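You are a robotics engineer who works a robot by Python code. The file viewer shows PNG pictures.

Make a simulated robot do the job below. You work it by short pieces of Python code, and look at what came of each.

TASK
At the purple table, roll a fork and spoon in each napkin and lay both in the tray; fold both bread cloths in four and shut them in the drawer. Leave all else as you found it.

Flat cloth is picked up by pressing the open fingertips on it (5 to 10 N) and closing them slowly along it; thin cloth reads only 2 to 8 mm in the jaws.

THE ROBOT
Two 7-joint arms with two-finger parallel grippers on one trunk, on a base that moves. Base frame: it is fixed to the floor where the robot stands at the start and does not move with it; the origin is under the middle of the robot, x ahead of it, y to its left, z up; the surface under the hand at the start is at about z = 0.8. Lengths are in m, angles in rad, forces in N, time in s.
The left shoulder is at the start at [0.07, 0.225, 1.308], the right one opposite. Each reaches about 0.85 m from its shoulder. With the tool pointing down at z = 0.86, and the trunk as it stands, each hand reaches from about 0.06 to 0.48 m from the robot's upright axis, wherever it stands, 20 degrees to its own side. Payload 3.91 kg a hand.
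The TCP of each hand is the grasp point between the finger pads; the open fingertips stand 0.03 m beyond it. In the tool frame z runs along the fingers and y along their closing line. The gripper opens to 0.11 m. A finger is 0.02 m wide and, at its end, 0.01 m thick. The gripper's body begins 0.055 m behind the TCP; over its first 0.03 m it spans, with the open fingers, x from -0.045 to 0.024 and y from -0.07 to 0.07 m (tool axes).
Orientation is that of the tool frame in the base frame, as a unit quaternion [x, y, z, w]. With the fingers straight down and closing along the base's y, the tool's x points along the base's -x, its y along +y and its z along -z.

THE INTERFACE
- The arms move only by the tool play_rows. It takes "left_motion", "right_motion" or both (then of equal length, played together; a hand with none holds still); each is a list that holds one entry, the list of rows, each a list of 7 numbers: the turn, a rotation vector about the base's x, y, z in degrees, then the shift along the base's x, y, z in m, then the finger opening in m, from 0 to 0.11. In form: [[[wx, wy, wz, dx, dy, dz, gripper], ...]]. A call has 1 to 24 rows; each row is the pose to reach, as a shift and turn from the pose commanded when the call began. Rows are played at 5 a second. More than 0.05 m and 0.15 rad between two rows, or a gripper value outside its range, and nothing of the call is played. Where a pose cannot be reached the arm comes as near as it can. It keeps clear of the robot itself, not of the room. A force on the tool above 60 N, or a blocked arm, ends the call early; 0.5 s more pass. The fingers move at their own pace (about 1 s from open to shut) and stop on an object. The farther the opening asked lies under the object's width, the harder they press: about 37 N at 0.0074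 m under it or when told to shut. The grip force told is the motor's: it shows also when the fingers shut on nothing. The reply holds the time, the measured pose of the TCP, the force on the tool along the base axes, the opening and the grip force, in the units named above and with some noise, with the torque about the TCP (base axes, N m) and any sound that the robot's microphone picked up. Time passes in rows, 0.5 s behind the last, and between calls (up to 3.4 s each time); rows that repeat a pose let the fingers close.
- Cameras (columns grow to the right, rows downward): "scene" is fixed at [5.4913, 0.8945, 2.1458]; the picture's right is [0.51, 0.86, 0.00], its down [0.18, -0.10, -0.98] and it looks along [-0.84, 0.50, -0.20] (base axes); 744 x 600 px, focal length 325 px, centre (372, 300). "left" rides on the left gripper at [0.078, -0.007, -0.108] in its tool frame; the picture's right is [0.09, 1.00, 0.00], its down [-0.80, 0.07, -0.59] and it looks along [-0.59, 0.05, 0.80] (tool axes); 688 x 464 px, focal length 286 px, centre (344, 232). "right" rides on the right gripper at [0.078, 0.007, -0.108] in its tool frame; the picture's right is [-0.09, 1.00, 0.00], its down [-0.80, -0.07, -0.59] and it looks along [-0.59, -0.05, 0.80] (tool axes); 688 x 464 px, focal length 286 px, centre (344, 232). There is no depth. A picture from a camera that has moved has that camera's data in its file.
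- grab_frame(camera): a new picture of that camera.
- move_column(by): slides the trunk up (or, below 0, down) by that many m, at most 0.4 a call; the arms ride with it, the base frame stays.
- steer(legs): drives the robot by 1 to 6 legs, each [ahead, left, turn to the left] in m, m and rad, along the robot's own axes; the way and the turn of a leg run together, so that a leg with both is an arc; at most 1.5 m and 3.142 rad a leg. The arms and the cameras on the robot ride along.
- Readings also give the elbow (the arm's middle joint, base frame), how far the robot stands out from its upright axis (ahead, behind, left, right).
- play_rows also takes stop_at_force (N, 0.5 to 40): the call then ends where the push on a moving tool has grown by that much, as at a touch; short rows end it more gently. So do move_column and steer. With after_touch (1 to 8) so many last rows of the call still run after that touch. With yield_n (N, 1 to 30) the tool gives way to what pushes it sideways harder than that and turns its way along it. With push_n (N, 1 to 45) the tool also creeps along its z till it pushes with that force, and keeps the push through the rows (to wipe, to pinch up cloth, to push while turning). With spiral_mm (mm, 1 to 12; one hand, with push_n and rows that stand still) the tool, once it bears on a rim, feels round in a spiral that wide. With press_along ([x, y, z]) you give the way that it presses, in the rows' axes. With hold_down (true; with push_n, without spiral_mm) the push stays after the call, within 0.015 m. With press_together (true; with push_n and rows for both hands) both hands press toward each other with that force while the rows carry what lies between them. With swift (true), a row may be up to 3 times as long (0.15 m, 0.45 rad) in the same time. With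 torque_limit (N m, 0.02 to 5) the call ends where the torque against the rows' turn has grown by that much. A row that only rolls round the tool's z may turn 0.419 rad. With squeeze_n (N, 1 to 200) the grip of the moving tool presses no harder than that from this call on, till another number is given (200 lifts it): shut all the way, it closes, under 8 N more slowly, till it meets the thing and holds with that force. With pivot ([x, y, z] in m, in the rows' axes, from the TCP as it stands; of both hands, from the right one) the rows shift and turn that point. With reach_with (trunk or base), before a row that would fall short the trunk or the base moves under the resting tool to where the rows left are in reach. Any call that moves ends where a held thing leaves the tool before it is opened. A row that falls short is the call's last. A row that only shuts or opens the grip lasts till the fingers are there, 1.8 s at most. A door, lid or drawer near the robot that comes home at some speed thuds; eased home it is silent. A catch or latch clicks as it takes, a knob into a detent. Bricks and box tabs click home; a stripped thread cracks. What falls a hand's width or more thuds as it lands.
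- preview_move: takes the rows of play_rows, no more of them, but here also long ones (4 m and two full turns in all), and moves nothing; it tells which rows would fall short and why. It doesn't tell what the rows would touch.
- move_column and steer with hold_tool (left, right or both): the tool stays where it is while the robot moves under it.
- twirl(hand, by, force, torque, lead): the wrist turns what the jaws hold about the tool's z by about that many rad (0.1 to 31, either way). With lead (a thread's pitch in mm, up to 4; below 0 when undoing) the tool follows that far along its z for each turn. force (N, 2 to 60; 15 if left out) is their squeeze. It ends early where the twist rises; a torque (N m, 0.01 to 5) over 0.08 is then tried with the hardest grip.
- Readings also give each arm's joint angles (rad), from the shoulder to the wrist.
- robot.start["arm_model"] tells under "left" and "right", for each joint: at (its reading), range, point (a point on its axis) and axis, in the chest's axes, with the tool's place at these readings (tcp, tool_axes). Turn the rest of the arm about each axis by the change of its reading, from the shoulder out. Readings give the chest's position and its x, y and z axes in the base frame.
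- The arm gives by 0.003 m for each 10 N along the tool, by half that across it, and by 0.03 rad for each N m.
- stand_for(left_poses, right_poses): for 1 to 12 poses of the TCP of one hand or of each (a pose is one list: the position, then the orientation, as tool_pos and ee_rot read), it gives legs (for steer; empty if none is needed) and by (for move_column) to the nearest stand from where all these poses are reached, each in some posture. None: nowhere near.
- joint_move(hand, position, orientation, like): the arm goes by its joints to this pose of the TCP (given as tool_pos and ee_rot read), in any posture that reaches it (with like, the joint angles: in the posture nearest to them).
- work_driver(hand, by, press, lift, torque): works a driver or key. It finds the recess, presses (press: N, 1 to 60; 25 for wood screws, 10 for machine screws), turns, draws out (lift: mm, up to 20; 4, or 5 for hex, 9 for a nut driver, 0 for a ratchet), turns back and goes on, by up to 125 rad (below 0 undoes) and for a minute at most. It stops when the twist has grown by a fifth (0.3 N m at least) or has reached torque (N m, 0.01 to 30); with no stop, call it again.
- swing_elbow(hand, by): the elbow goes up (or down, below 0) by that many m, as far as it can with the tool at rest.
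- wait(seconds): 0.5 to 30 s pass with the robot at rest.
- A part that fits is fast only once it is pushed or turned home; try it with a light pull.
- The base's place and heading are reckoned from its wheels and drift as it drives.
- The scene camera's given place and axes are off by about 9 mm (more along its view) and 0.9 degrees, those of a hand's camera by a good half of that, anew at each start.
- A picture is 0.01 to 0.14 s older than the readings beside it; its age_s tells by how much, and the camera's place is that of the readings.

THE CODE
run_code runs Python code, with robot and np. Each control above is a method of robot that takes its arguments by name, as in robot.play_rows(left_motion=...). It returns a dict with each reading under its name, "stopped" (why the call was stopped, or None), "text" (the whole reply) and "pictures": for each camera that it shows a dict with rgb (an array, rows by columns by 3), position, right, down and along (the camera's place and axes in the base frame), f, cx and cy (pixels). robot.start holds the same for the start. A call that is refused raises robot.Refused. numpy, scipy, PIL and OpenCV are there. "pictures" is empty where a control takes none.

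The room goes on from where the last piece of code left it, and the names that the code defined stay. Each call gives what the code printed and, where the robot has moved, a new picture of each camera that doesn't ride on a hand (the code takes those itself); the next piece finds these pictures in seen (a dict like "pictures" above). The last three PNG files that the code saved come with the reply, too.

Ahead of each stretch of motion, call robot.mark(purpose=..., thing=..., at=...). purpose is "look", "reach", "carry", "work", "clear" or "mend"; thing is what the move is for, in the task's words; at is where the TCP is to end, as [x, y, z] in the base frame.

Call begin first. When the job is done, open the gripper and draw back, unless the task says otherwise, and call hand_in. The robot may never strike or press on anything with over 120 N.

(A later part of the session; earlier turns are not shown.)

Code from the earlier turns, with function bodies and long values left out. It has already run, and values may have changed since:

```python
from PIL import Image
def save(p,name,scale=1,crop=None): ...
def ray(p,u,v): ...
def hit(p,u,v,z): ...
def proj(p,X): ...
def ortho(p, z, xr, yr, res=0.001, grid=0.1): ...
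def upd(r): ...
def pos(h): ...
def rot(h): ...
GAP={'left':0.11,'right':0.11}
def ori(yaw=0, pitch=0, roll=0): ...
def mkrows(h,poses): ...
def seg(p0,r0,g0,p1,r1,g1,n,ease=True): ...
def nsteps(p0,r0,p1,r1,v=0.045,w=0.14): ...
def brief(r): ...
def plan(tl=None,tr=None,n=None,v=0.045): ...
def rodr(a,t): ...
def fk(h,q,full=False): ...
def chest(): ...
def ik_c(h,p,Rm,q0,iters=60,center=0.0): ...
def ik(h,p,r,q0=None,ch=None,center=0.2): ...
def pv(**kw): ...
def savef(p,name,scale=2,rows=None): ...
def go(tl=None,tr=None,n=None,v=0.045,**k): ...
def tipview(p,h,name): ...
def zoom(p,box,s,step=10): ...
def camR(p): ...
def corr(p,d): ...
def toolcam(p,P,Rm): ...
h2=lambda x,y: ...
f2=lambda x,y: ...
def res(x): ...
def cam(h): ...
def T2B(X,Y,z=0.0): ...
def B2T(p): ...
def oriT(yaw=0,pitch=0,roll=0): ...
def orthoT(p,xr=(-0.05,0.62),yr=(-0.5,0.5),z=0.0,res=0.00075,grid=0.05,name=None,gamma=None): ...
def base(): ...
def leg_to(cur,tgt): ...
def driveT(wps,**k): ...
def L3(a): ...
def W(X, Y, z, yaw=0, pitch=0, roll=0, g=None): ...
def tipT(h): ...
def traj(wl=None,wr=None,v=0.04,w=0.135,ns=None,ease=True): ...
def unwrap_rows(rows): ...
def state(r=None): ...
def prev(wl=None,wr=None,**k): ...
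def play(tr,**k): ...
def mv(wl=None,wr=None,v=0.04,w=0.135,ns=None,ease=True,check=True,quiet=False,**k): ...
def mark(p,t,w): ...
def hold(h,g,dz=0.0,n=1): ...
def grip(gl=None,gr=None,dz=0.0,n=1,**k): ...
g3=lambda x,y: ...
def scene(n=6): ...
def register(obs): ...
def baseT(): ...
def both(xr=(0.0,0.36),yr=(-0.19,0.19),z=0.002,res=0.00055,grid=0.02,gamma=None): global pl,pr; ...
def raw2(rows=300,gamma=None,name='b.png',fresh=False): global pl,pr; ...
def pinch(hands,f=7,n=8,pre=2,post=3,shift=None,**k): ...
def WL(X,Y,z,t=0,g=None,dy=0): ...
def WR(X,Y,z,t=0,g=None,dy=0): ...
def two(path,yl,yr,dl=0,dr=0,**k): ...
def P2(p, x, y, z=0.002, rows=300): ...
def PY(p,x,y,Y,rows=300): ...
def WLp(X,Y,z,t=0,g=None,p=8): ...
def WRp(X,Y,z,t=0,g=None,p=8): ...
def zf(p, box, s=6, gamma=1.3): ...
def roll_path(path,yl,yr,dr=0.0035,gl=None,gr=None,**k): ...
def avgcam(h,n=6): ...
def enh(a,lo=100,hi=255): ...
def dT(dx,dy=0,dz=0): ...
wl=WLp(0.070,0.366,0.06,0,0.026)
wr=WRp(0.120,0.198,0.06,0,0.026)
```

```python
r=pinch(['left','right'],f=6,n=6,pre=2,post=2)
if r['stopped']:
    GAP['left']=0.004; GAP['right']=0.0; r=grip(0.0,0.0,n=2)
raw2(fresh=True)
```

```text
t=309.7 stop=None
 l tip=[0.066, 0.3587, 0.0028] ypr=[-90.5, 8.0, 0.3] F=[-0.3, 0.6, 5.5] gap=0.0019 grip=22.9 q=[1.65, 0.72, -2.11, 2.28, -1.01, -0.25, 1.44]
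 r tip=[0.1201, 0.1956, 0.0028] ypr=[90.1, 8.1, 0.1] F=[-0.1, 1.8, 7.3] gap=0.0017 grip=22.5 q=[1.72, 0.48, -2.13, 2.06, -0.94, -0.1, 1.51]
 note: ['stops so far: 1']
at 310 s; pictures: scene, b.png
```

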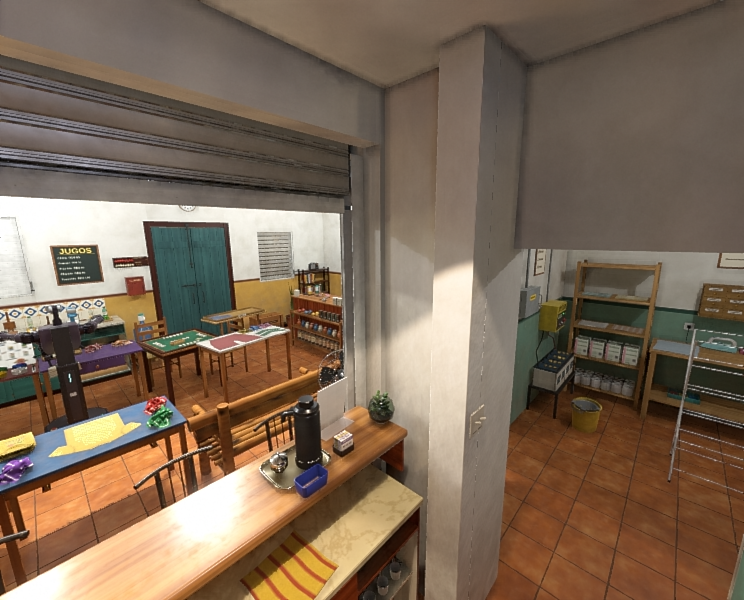

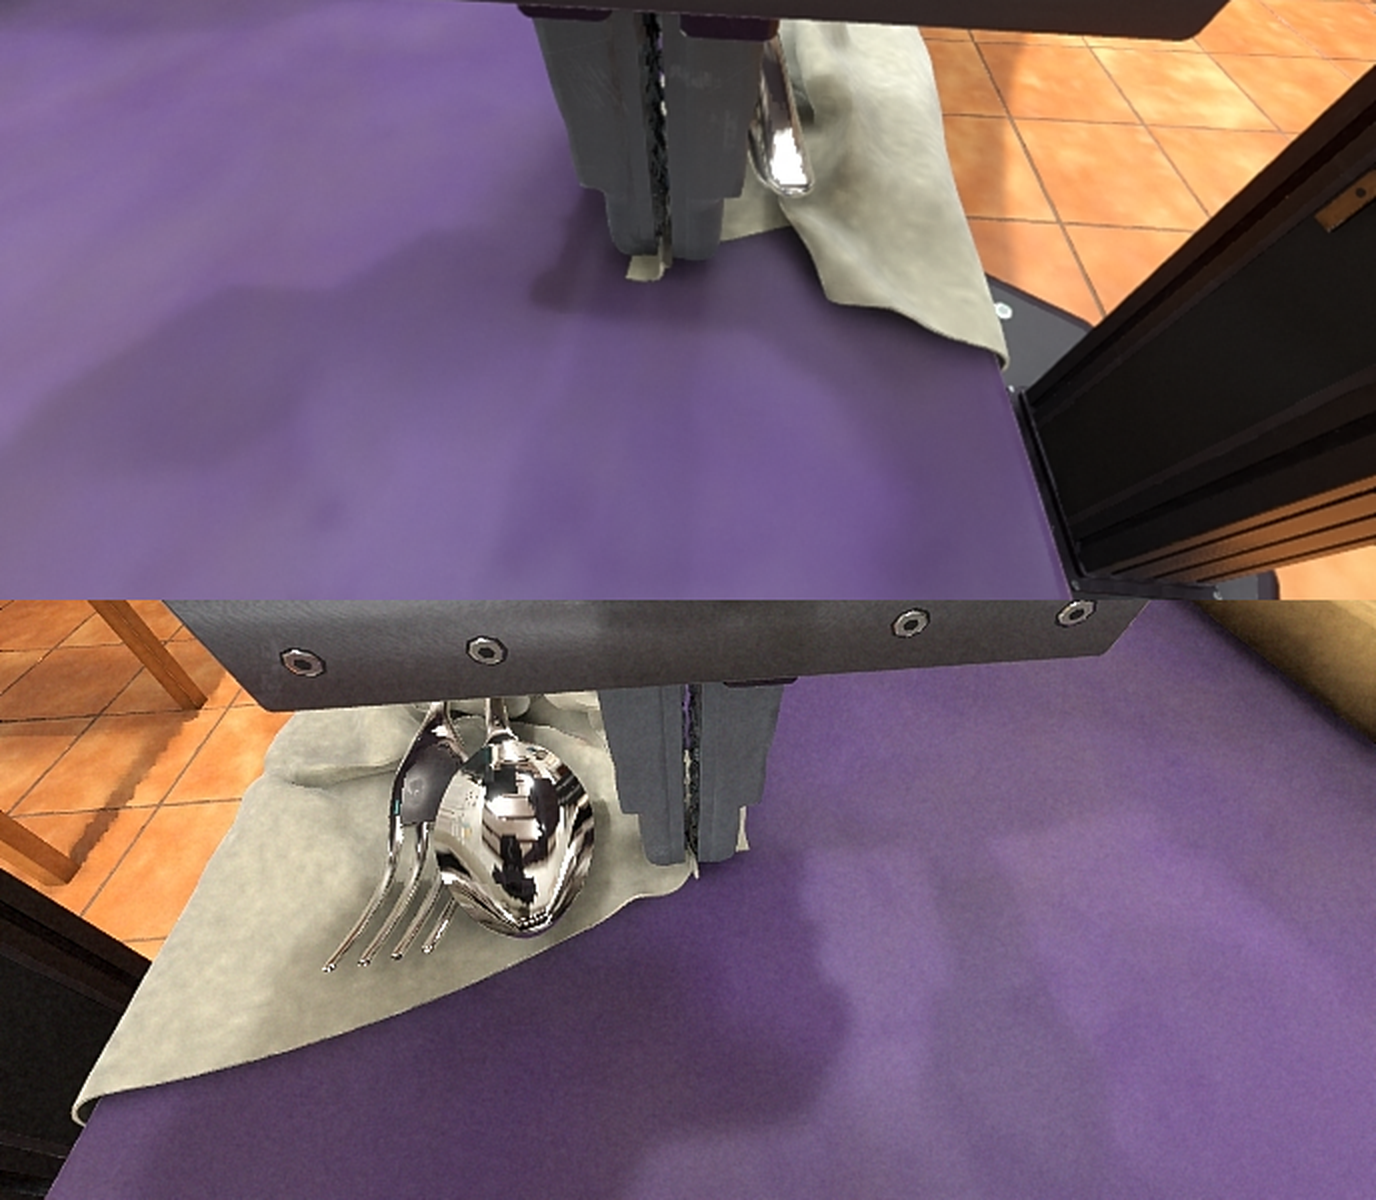

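```python
mark('work','napkin: draw it flat',WLp(0.28,0.385,0.008))
r=mv([WLp(0.08,0.362,0.008),WLp(0.14,0.375,0.008),WLp(0.20,0.385,0.008)],[WRp(0.126,0.19,0.008),WRp(0.155,0.168,0.008),WRp(0.20,0.155,0.008)],v=0.012)
raw2(fresh=True)
both((-0.04,0.24),(0.08,0.46))
```

```text
t=312.9 stop=None
 l tip=[0.2004, 0.3845, 0.0059] ypr=[-89.8, 8.3, 0.0] F=[-2.2, 3.5, 0.4] gap=0.0019 grip=22.1 q=[1.69, 0.69, -2.07, 1.87, -1.01, 0.02, 1.14]
 r tip=[0.2008, 0.155, 0.0066] ypr=[90.1, 8.3, 0.0] F=[-0.3, -1.8, -0.6] gap=0.0017 grip=22.3 q=[1.76, 0.55, -2.17, 1.86, -0.92, 0.06, 1.28]
 note: ['stops so far: 1']
at 313 s; pictures: scene, b.png, a.png
```

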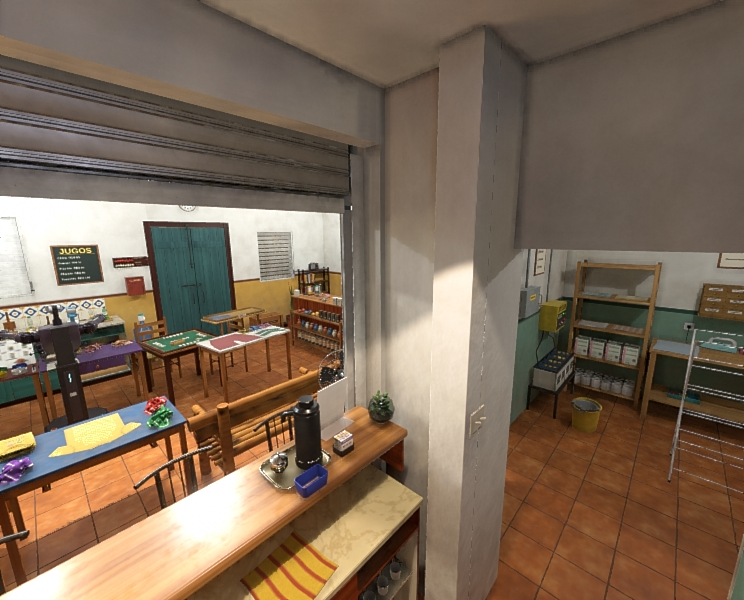

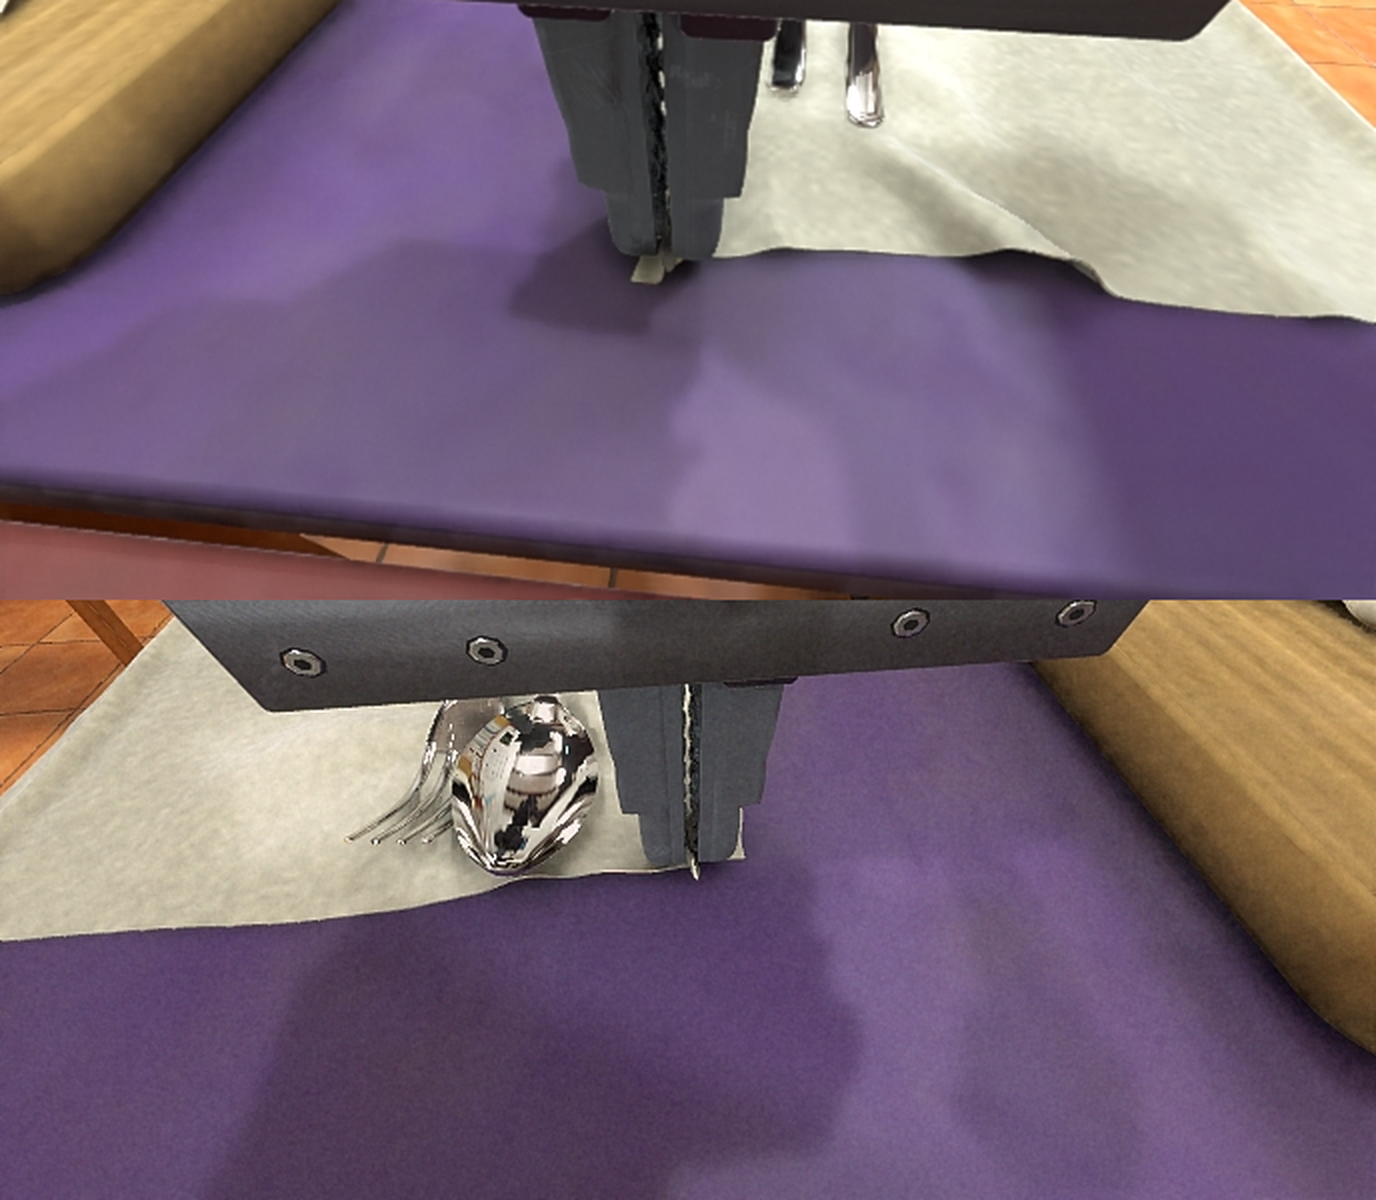

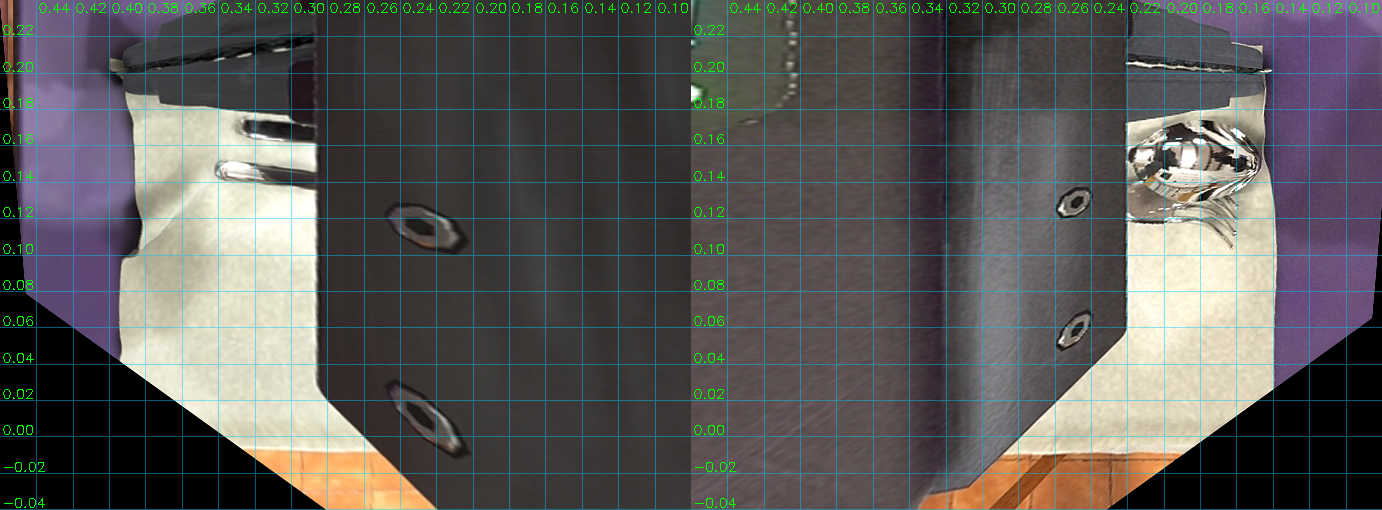

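```python
r=mv([WLp(0.29,0.389,0.007),WLp(0.29,0.389,0.007),WLp(0.29,0.389,0.007),WLp(0.29,0.389,0.007)],[WRp(0.295,0.153,0.007),WRp(0.295,0.153,0.008,0,0.022),WRp(0.292,0.156,0.04,0,0.03),WRp(0.235,0.235,0.075,0,0.045,p=0)],v=0.015,ns=[None,3,1,None])
raw2(fresh=True)
both((0.0,0.34),(0.08,0.46))
```

```text
t=318.0 stop=None
 l tip=[0.2896, 0.3896, 0.0065] ypr=[-89.9, 7.7, -0.1] F=[-1.0, 0.1, -0.5] gap=0.0019 grip=22.5 q=[1.67, 0.53, -2.07, 1.5, -1.02, 0.19, 0.99]
 r tip=[0.2345, 0.2353, 0.0744] ypr=[89.7, -0.3, -0.1] F=[-1.5, 0.6, -0.5] gap=0.0439 grip=0.0 q=[1.86, 0.19, -2.04, 1.62, -1.15, 0.26, 1.43]
 note: ['stops so far: 1']
at 318 s; pictures: scene, b.png, a.png
```

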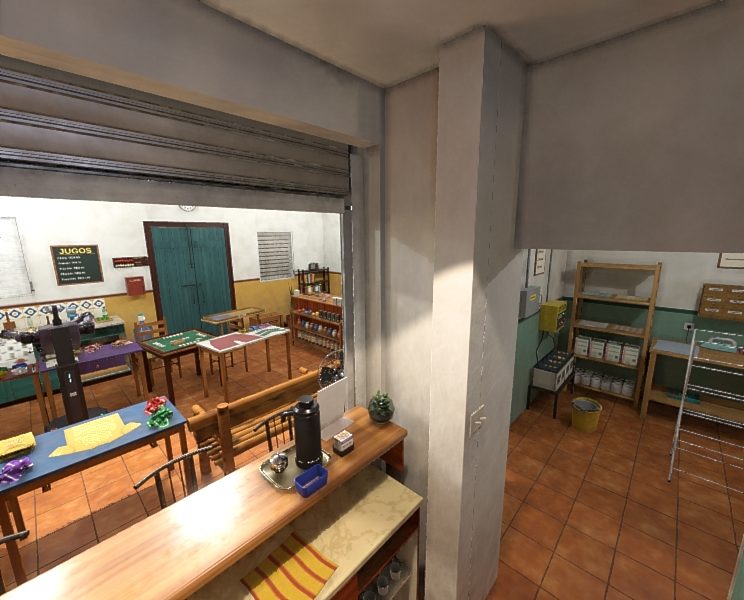

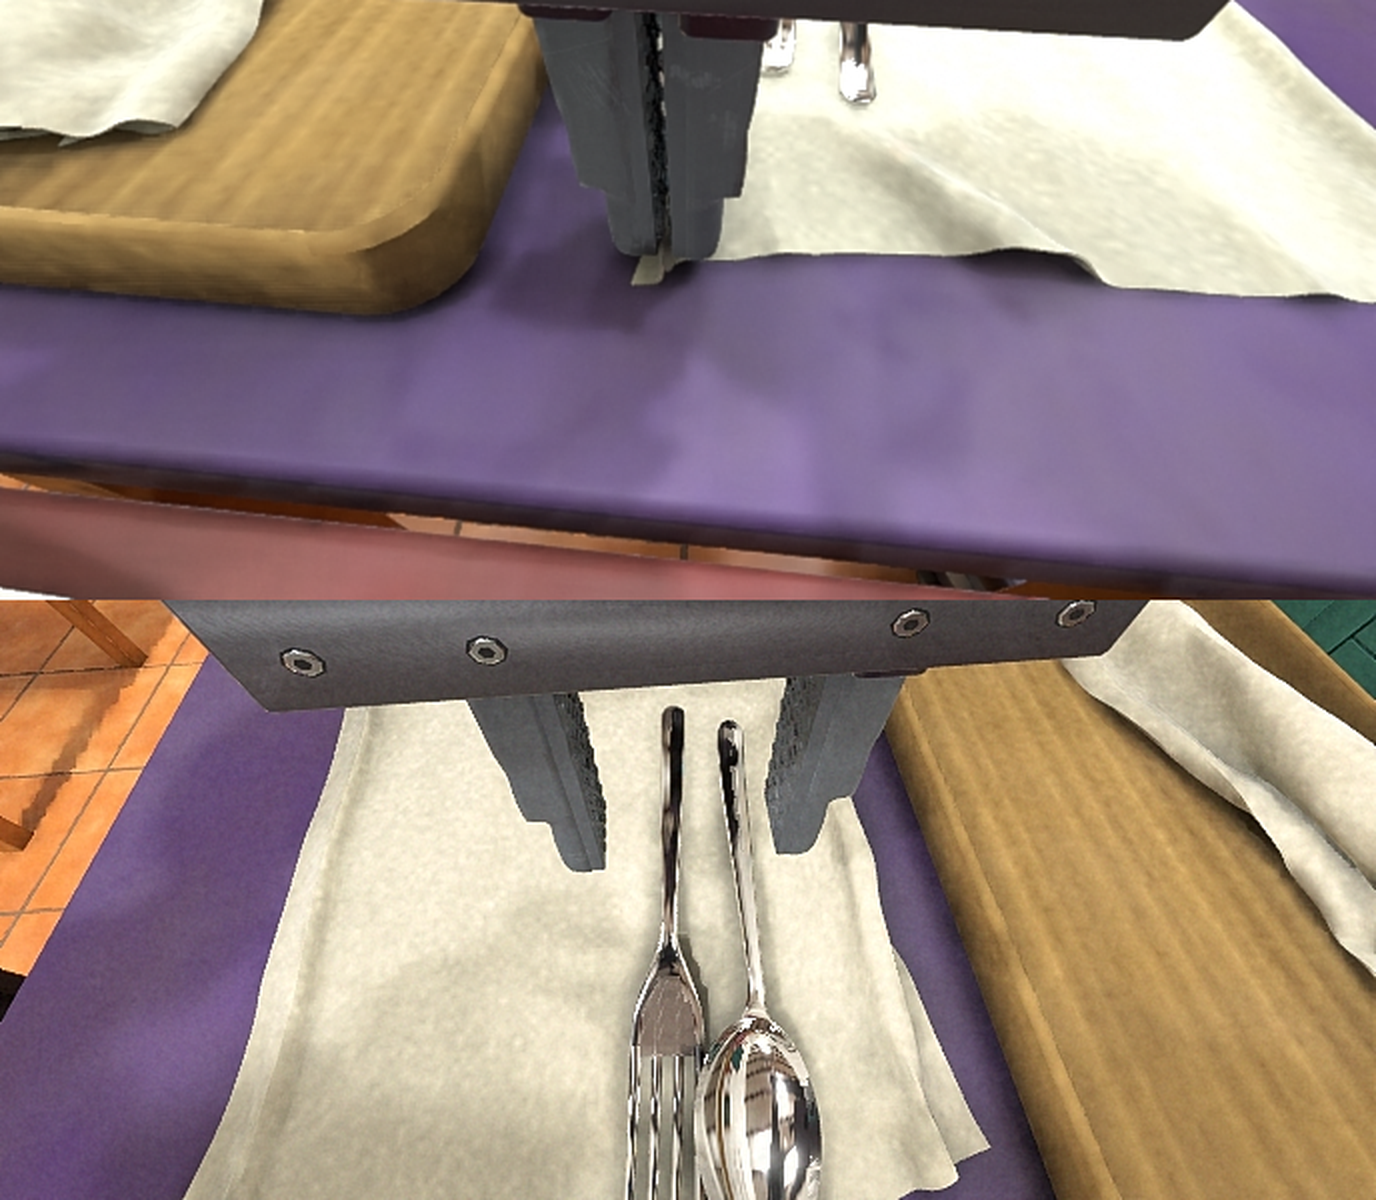

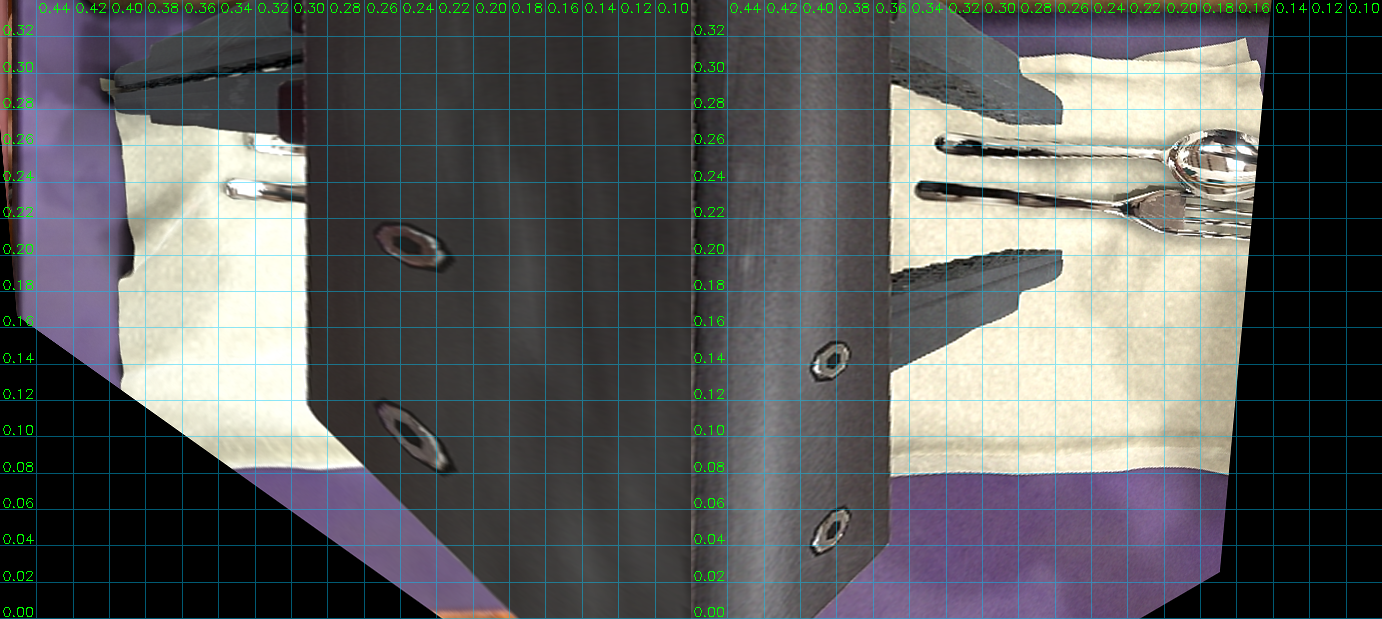

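```python
pr=avgcam('right',4); pl=avgcam('left',4)
a=pr['rgb'][::-1,::-1]; b=pl['rgb'][::-1,::-1]
g=lambda x:(255*(x/255.)**1.8).astype(np.uint8)
Image.fromarray(np.vstack([g(b),g(a)])).resize((1376,1856),Image.LANCZOS).save('b.png')
```

```text
at 318 s; pictures: b.png
```

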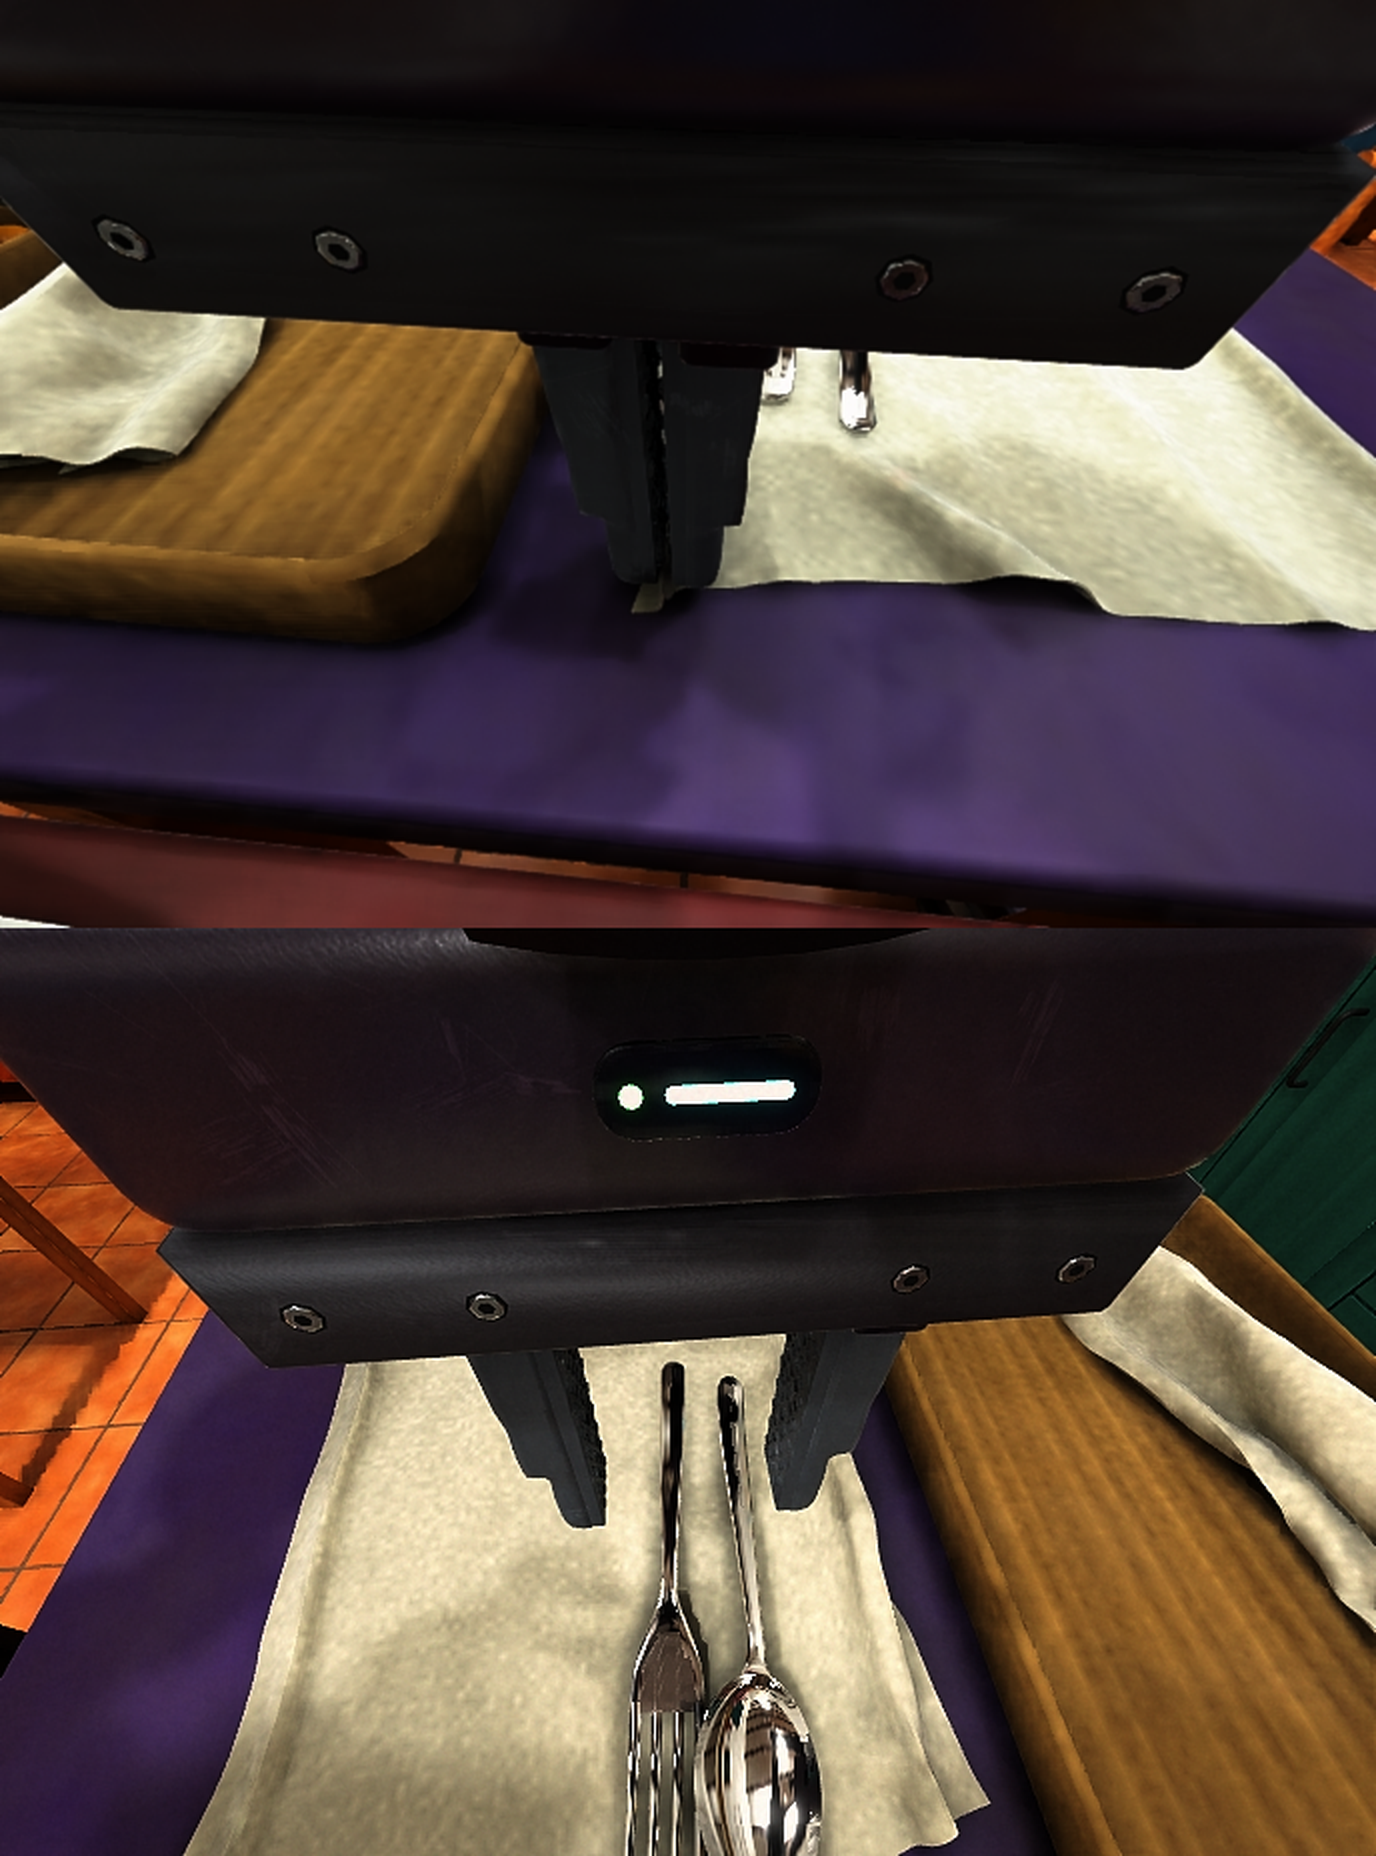

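```python
w=WRp(0.2425,0.245,0.0048,0,0.046,p=0)
mark('reach','fork and spoon',w)
r=mv(None,[WRp(0.2425,0.245,0.03,0,0.046,p=0),w,WRp(0.2425,0.245,0.0048,0,0.0,p=0)],v=0.02,ns=[None,None,5],ease=False,squeeze_n=12)
raw2(fresh=True)
```

```text
t=322.1 stop=None
 l tip=[0.2897, 0.3896, 0.0067] ypr=[-89.9, 7.7, -0.1] F=[-0.9, 0.3, -0.9] gap=0.0019 grip=22.9 q=[1.68, 0.53, -2.07, 1.5, -1.02, 0.19, 0.99]
 r tip=[0.2433, 0.2445, 0.0049] ypr=[90.3, -0.1, -0.1] F=[-1.4, -0.7, 0.0] gap=0.0104 grip=14.4 q=[1.71, 0.12, -2.1, 1.48, -1.07, 0.18, 1.37]
 note: ['stops so far: 1']
at 322 s; pictures: scene, b.png
```

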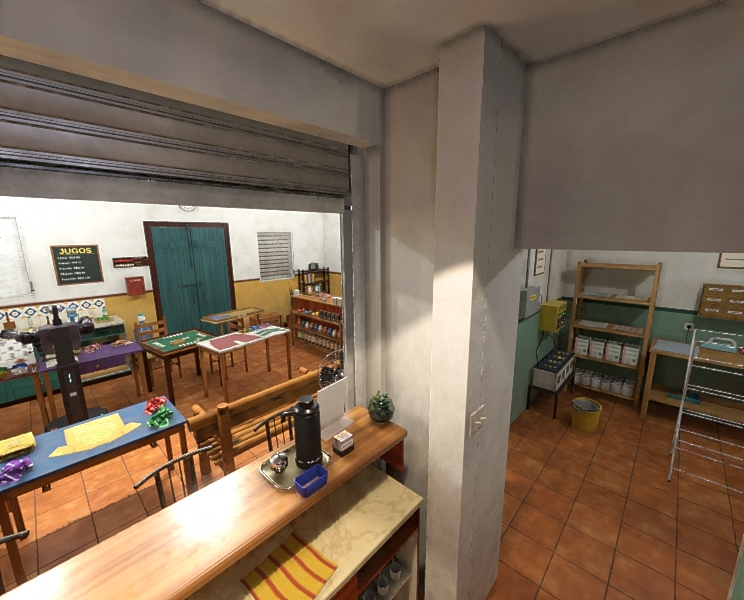

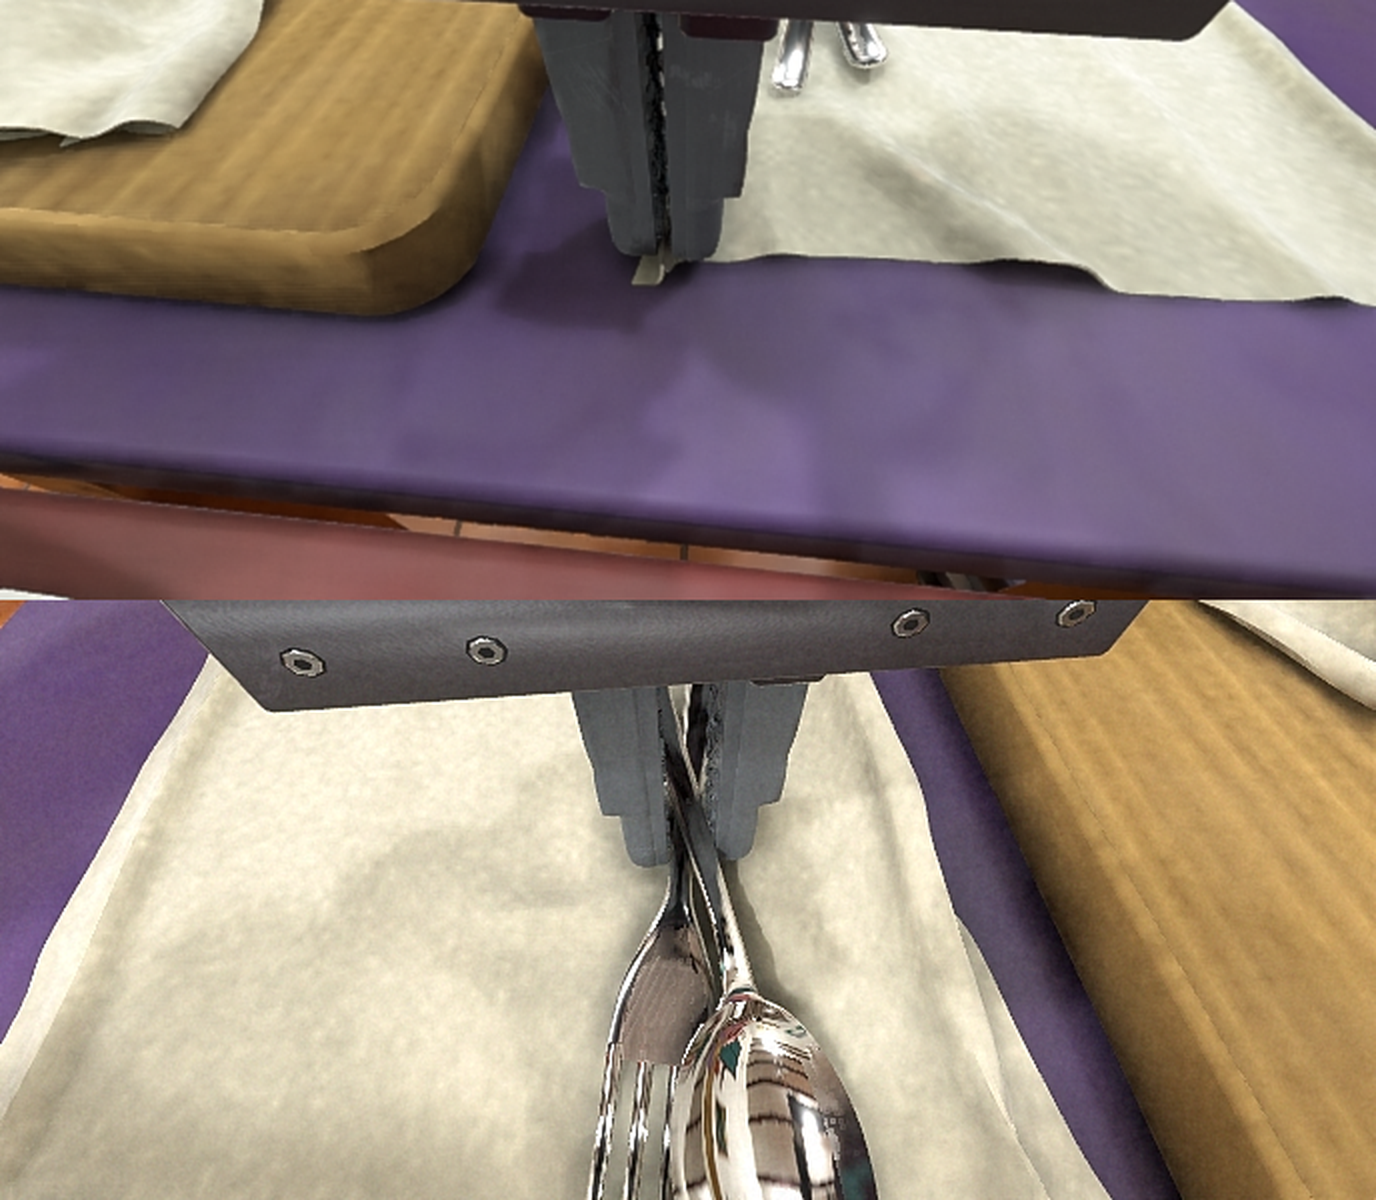

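```python
w=WRp(0.219,0.274,0.006,0,0.0,p=0)
mark('carry','fork and spoon: centre them on the napkin',w)
r=mv(None,[WRp(0.2425,0.245,0.018,0,0.0,p=0),WRp(0.219,0.274,0.018,0,0.0,p=0)],v=0.012,squeeze_n=20)
raw2(fresh=True)
both((0.1,0.34),(0.08,0.46))
```

```text
t=323.8 stop=None
 l tip=[0.2897, 0.3897, 0.0067] ypr=[-89.9, 7.7, -0.1] F=[-2.0, 1.2, -1.0] gap=0.0019 grip=22.6 q=[1.68, 0.53, -2.07, 1.5, -1.02, 0.19, 0.99]
 r tip=[0.2186, 0.2741, 0.0176] ypr=[89.7, 0.3, 0.1] F=[-2.1, -0.2, -1.8] gap=0.0023 grip=19.4 q=[1.73, 0.07, -2.06, 1.53, -1.09, 0.18, 1.48]
 note: ['stops so far: 1']
at 324 s; pictures: scene, b.png, a.png
```

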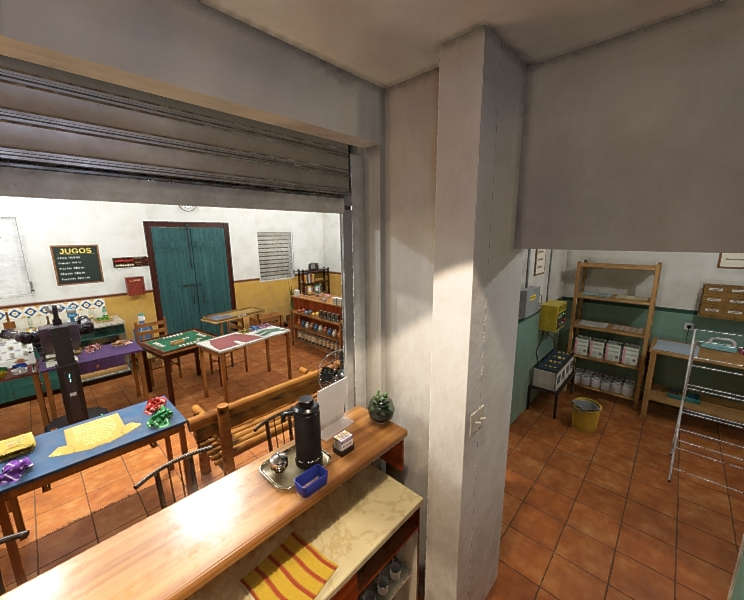

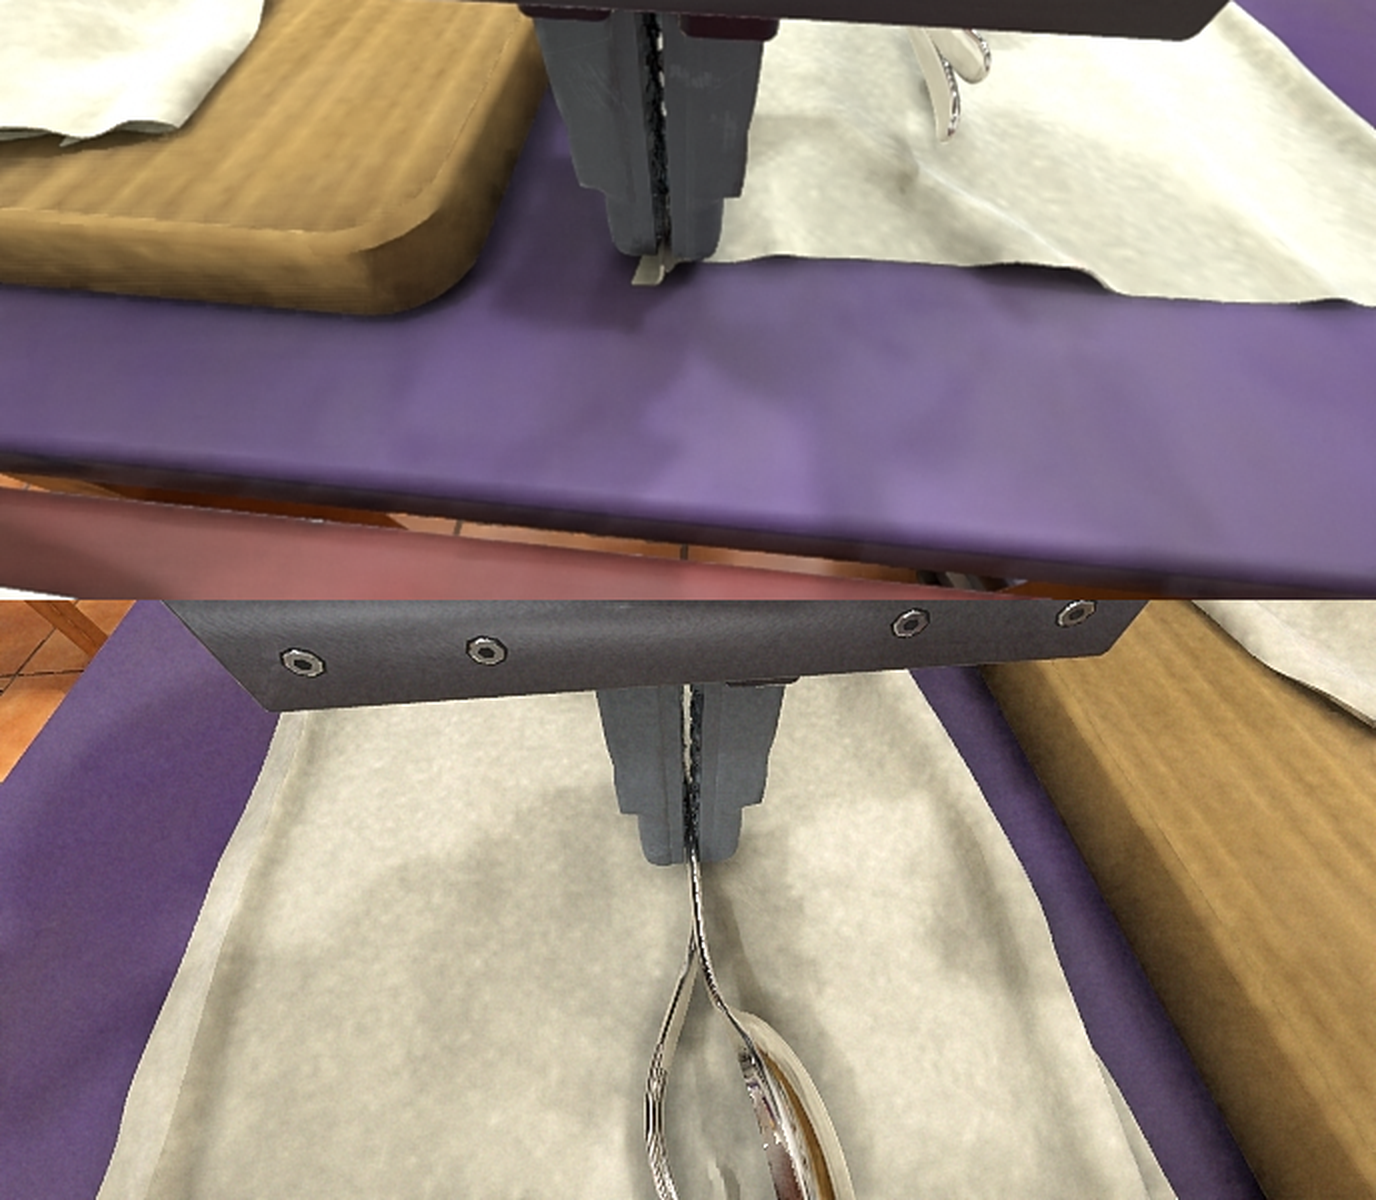

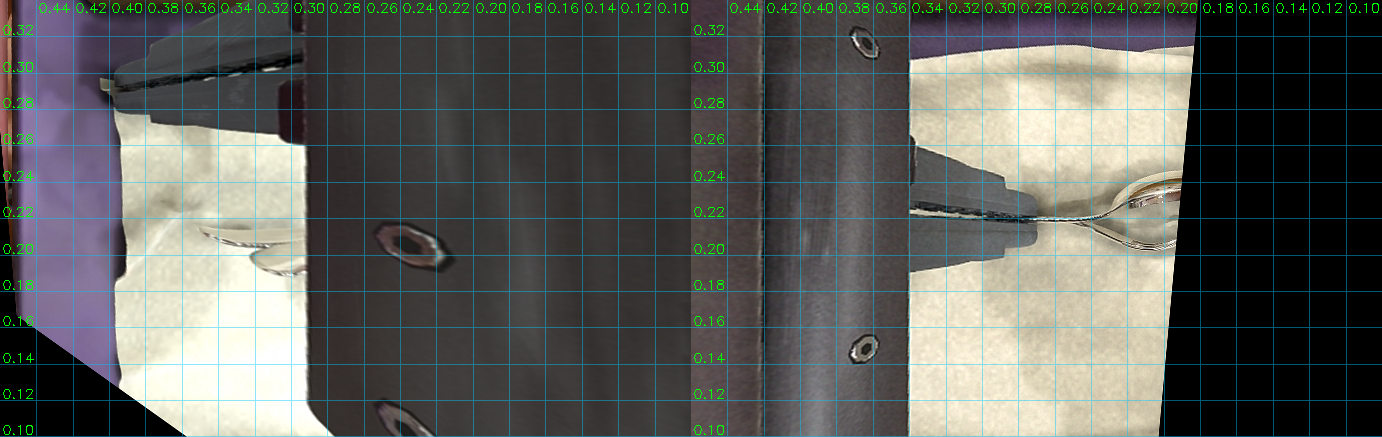

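```python
r=mv(None,[WRp(0.229,0.273,0.017,45,0.0,p=0),WRp(0.229,0.273,0.0135,45,0.0,p=0)],v=0.012)
raw2(fresh=True)
```

```text
t=325.8 stop=None
 l tip=[0.2897, 0.3897, 0.0067] ypr=[-89.9, 7.7, -0.1] F=[-1.7, 1.3, 0.3] gap=0.0019 grip=22.6 q=[1.67, 0.52, -2.07, 1.49, -1.01, 0.19, 0.99]
 r tip=[0.229, 0.2736, 0.0154] ypr=[90.0, -0.3, -45.4] F=[-2.1, 2.5, 4.5] gap=0.0023 grip=18.9 q=[1.69, -0.16, -2.24, 1.82, -1.24, -0.78, 2.09]
 note: ['stops so far: 1']
at 326 s; pictures: scene, b.png
```

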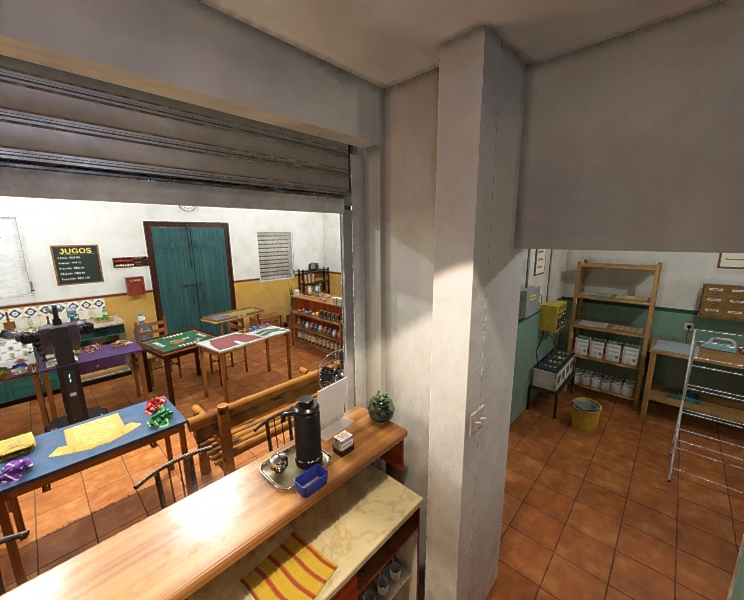

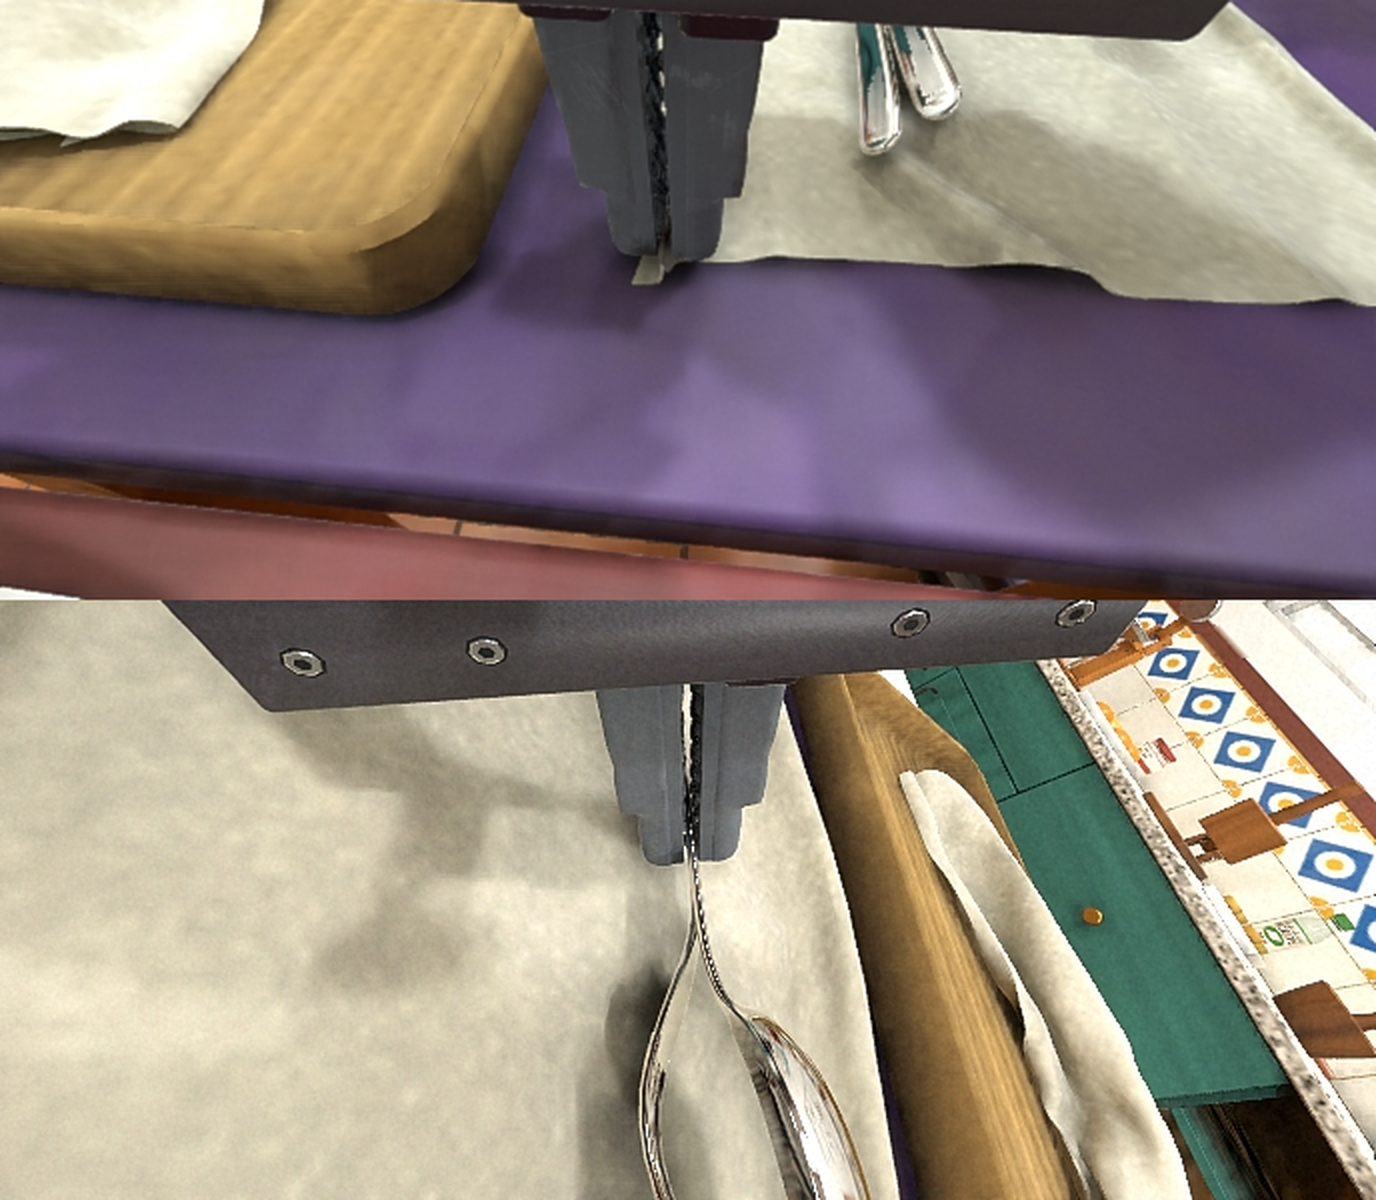

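```python
w=WRp(0.30,0.158,0.06,0,0.026)
mark('reach','napkin inner hem',w)
r=mv(None,[WRp(0.229,0.2735,0.0155,45,0.013,p=0),WRp(0.217,0.2735,0.028,45,0.016,p=0),WRp(0.205,0.27,0.06,35,0.022,p=0),WRp(0.255,0.205,0.075,12,0.026,p=4)],v=0.025,ns=[3,2,None,None],ease=False)
raw2(fresh=True)
both((0.1,0.34),(0.08,0.46))
```

```text
t=328.9 stop=None
 l tip=[0.2898, 0.3891, 0.0067] ypr=[-89.9, 7.7, -0.1] F=[-1.6, 2.9, 0.3] gap=0.0019 grip=22.4 q=[1.67, 0.53, -2.07, 1.5, -1.01, 0.19, 0.99]
 r tip=[0.2546, 0.2041, 0.0743] ypr=[90.8, 4.2, -11.5] F=[0.5, -0.6, -0.4] gap=0.0256 grip=0.1 q=[1.86, 0.39, -2.04, 1.82, -1.05, -0.02, 1.41]
 note: ['stops so far: 1']
at 329 s; pictures: scene, b.png, a.png
```

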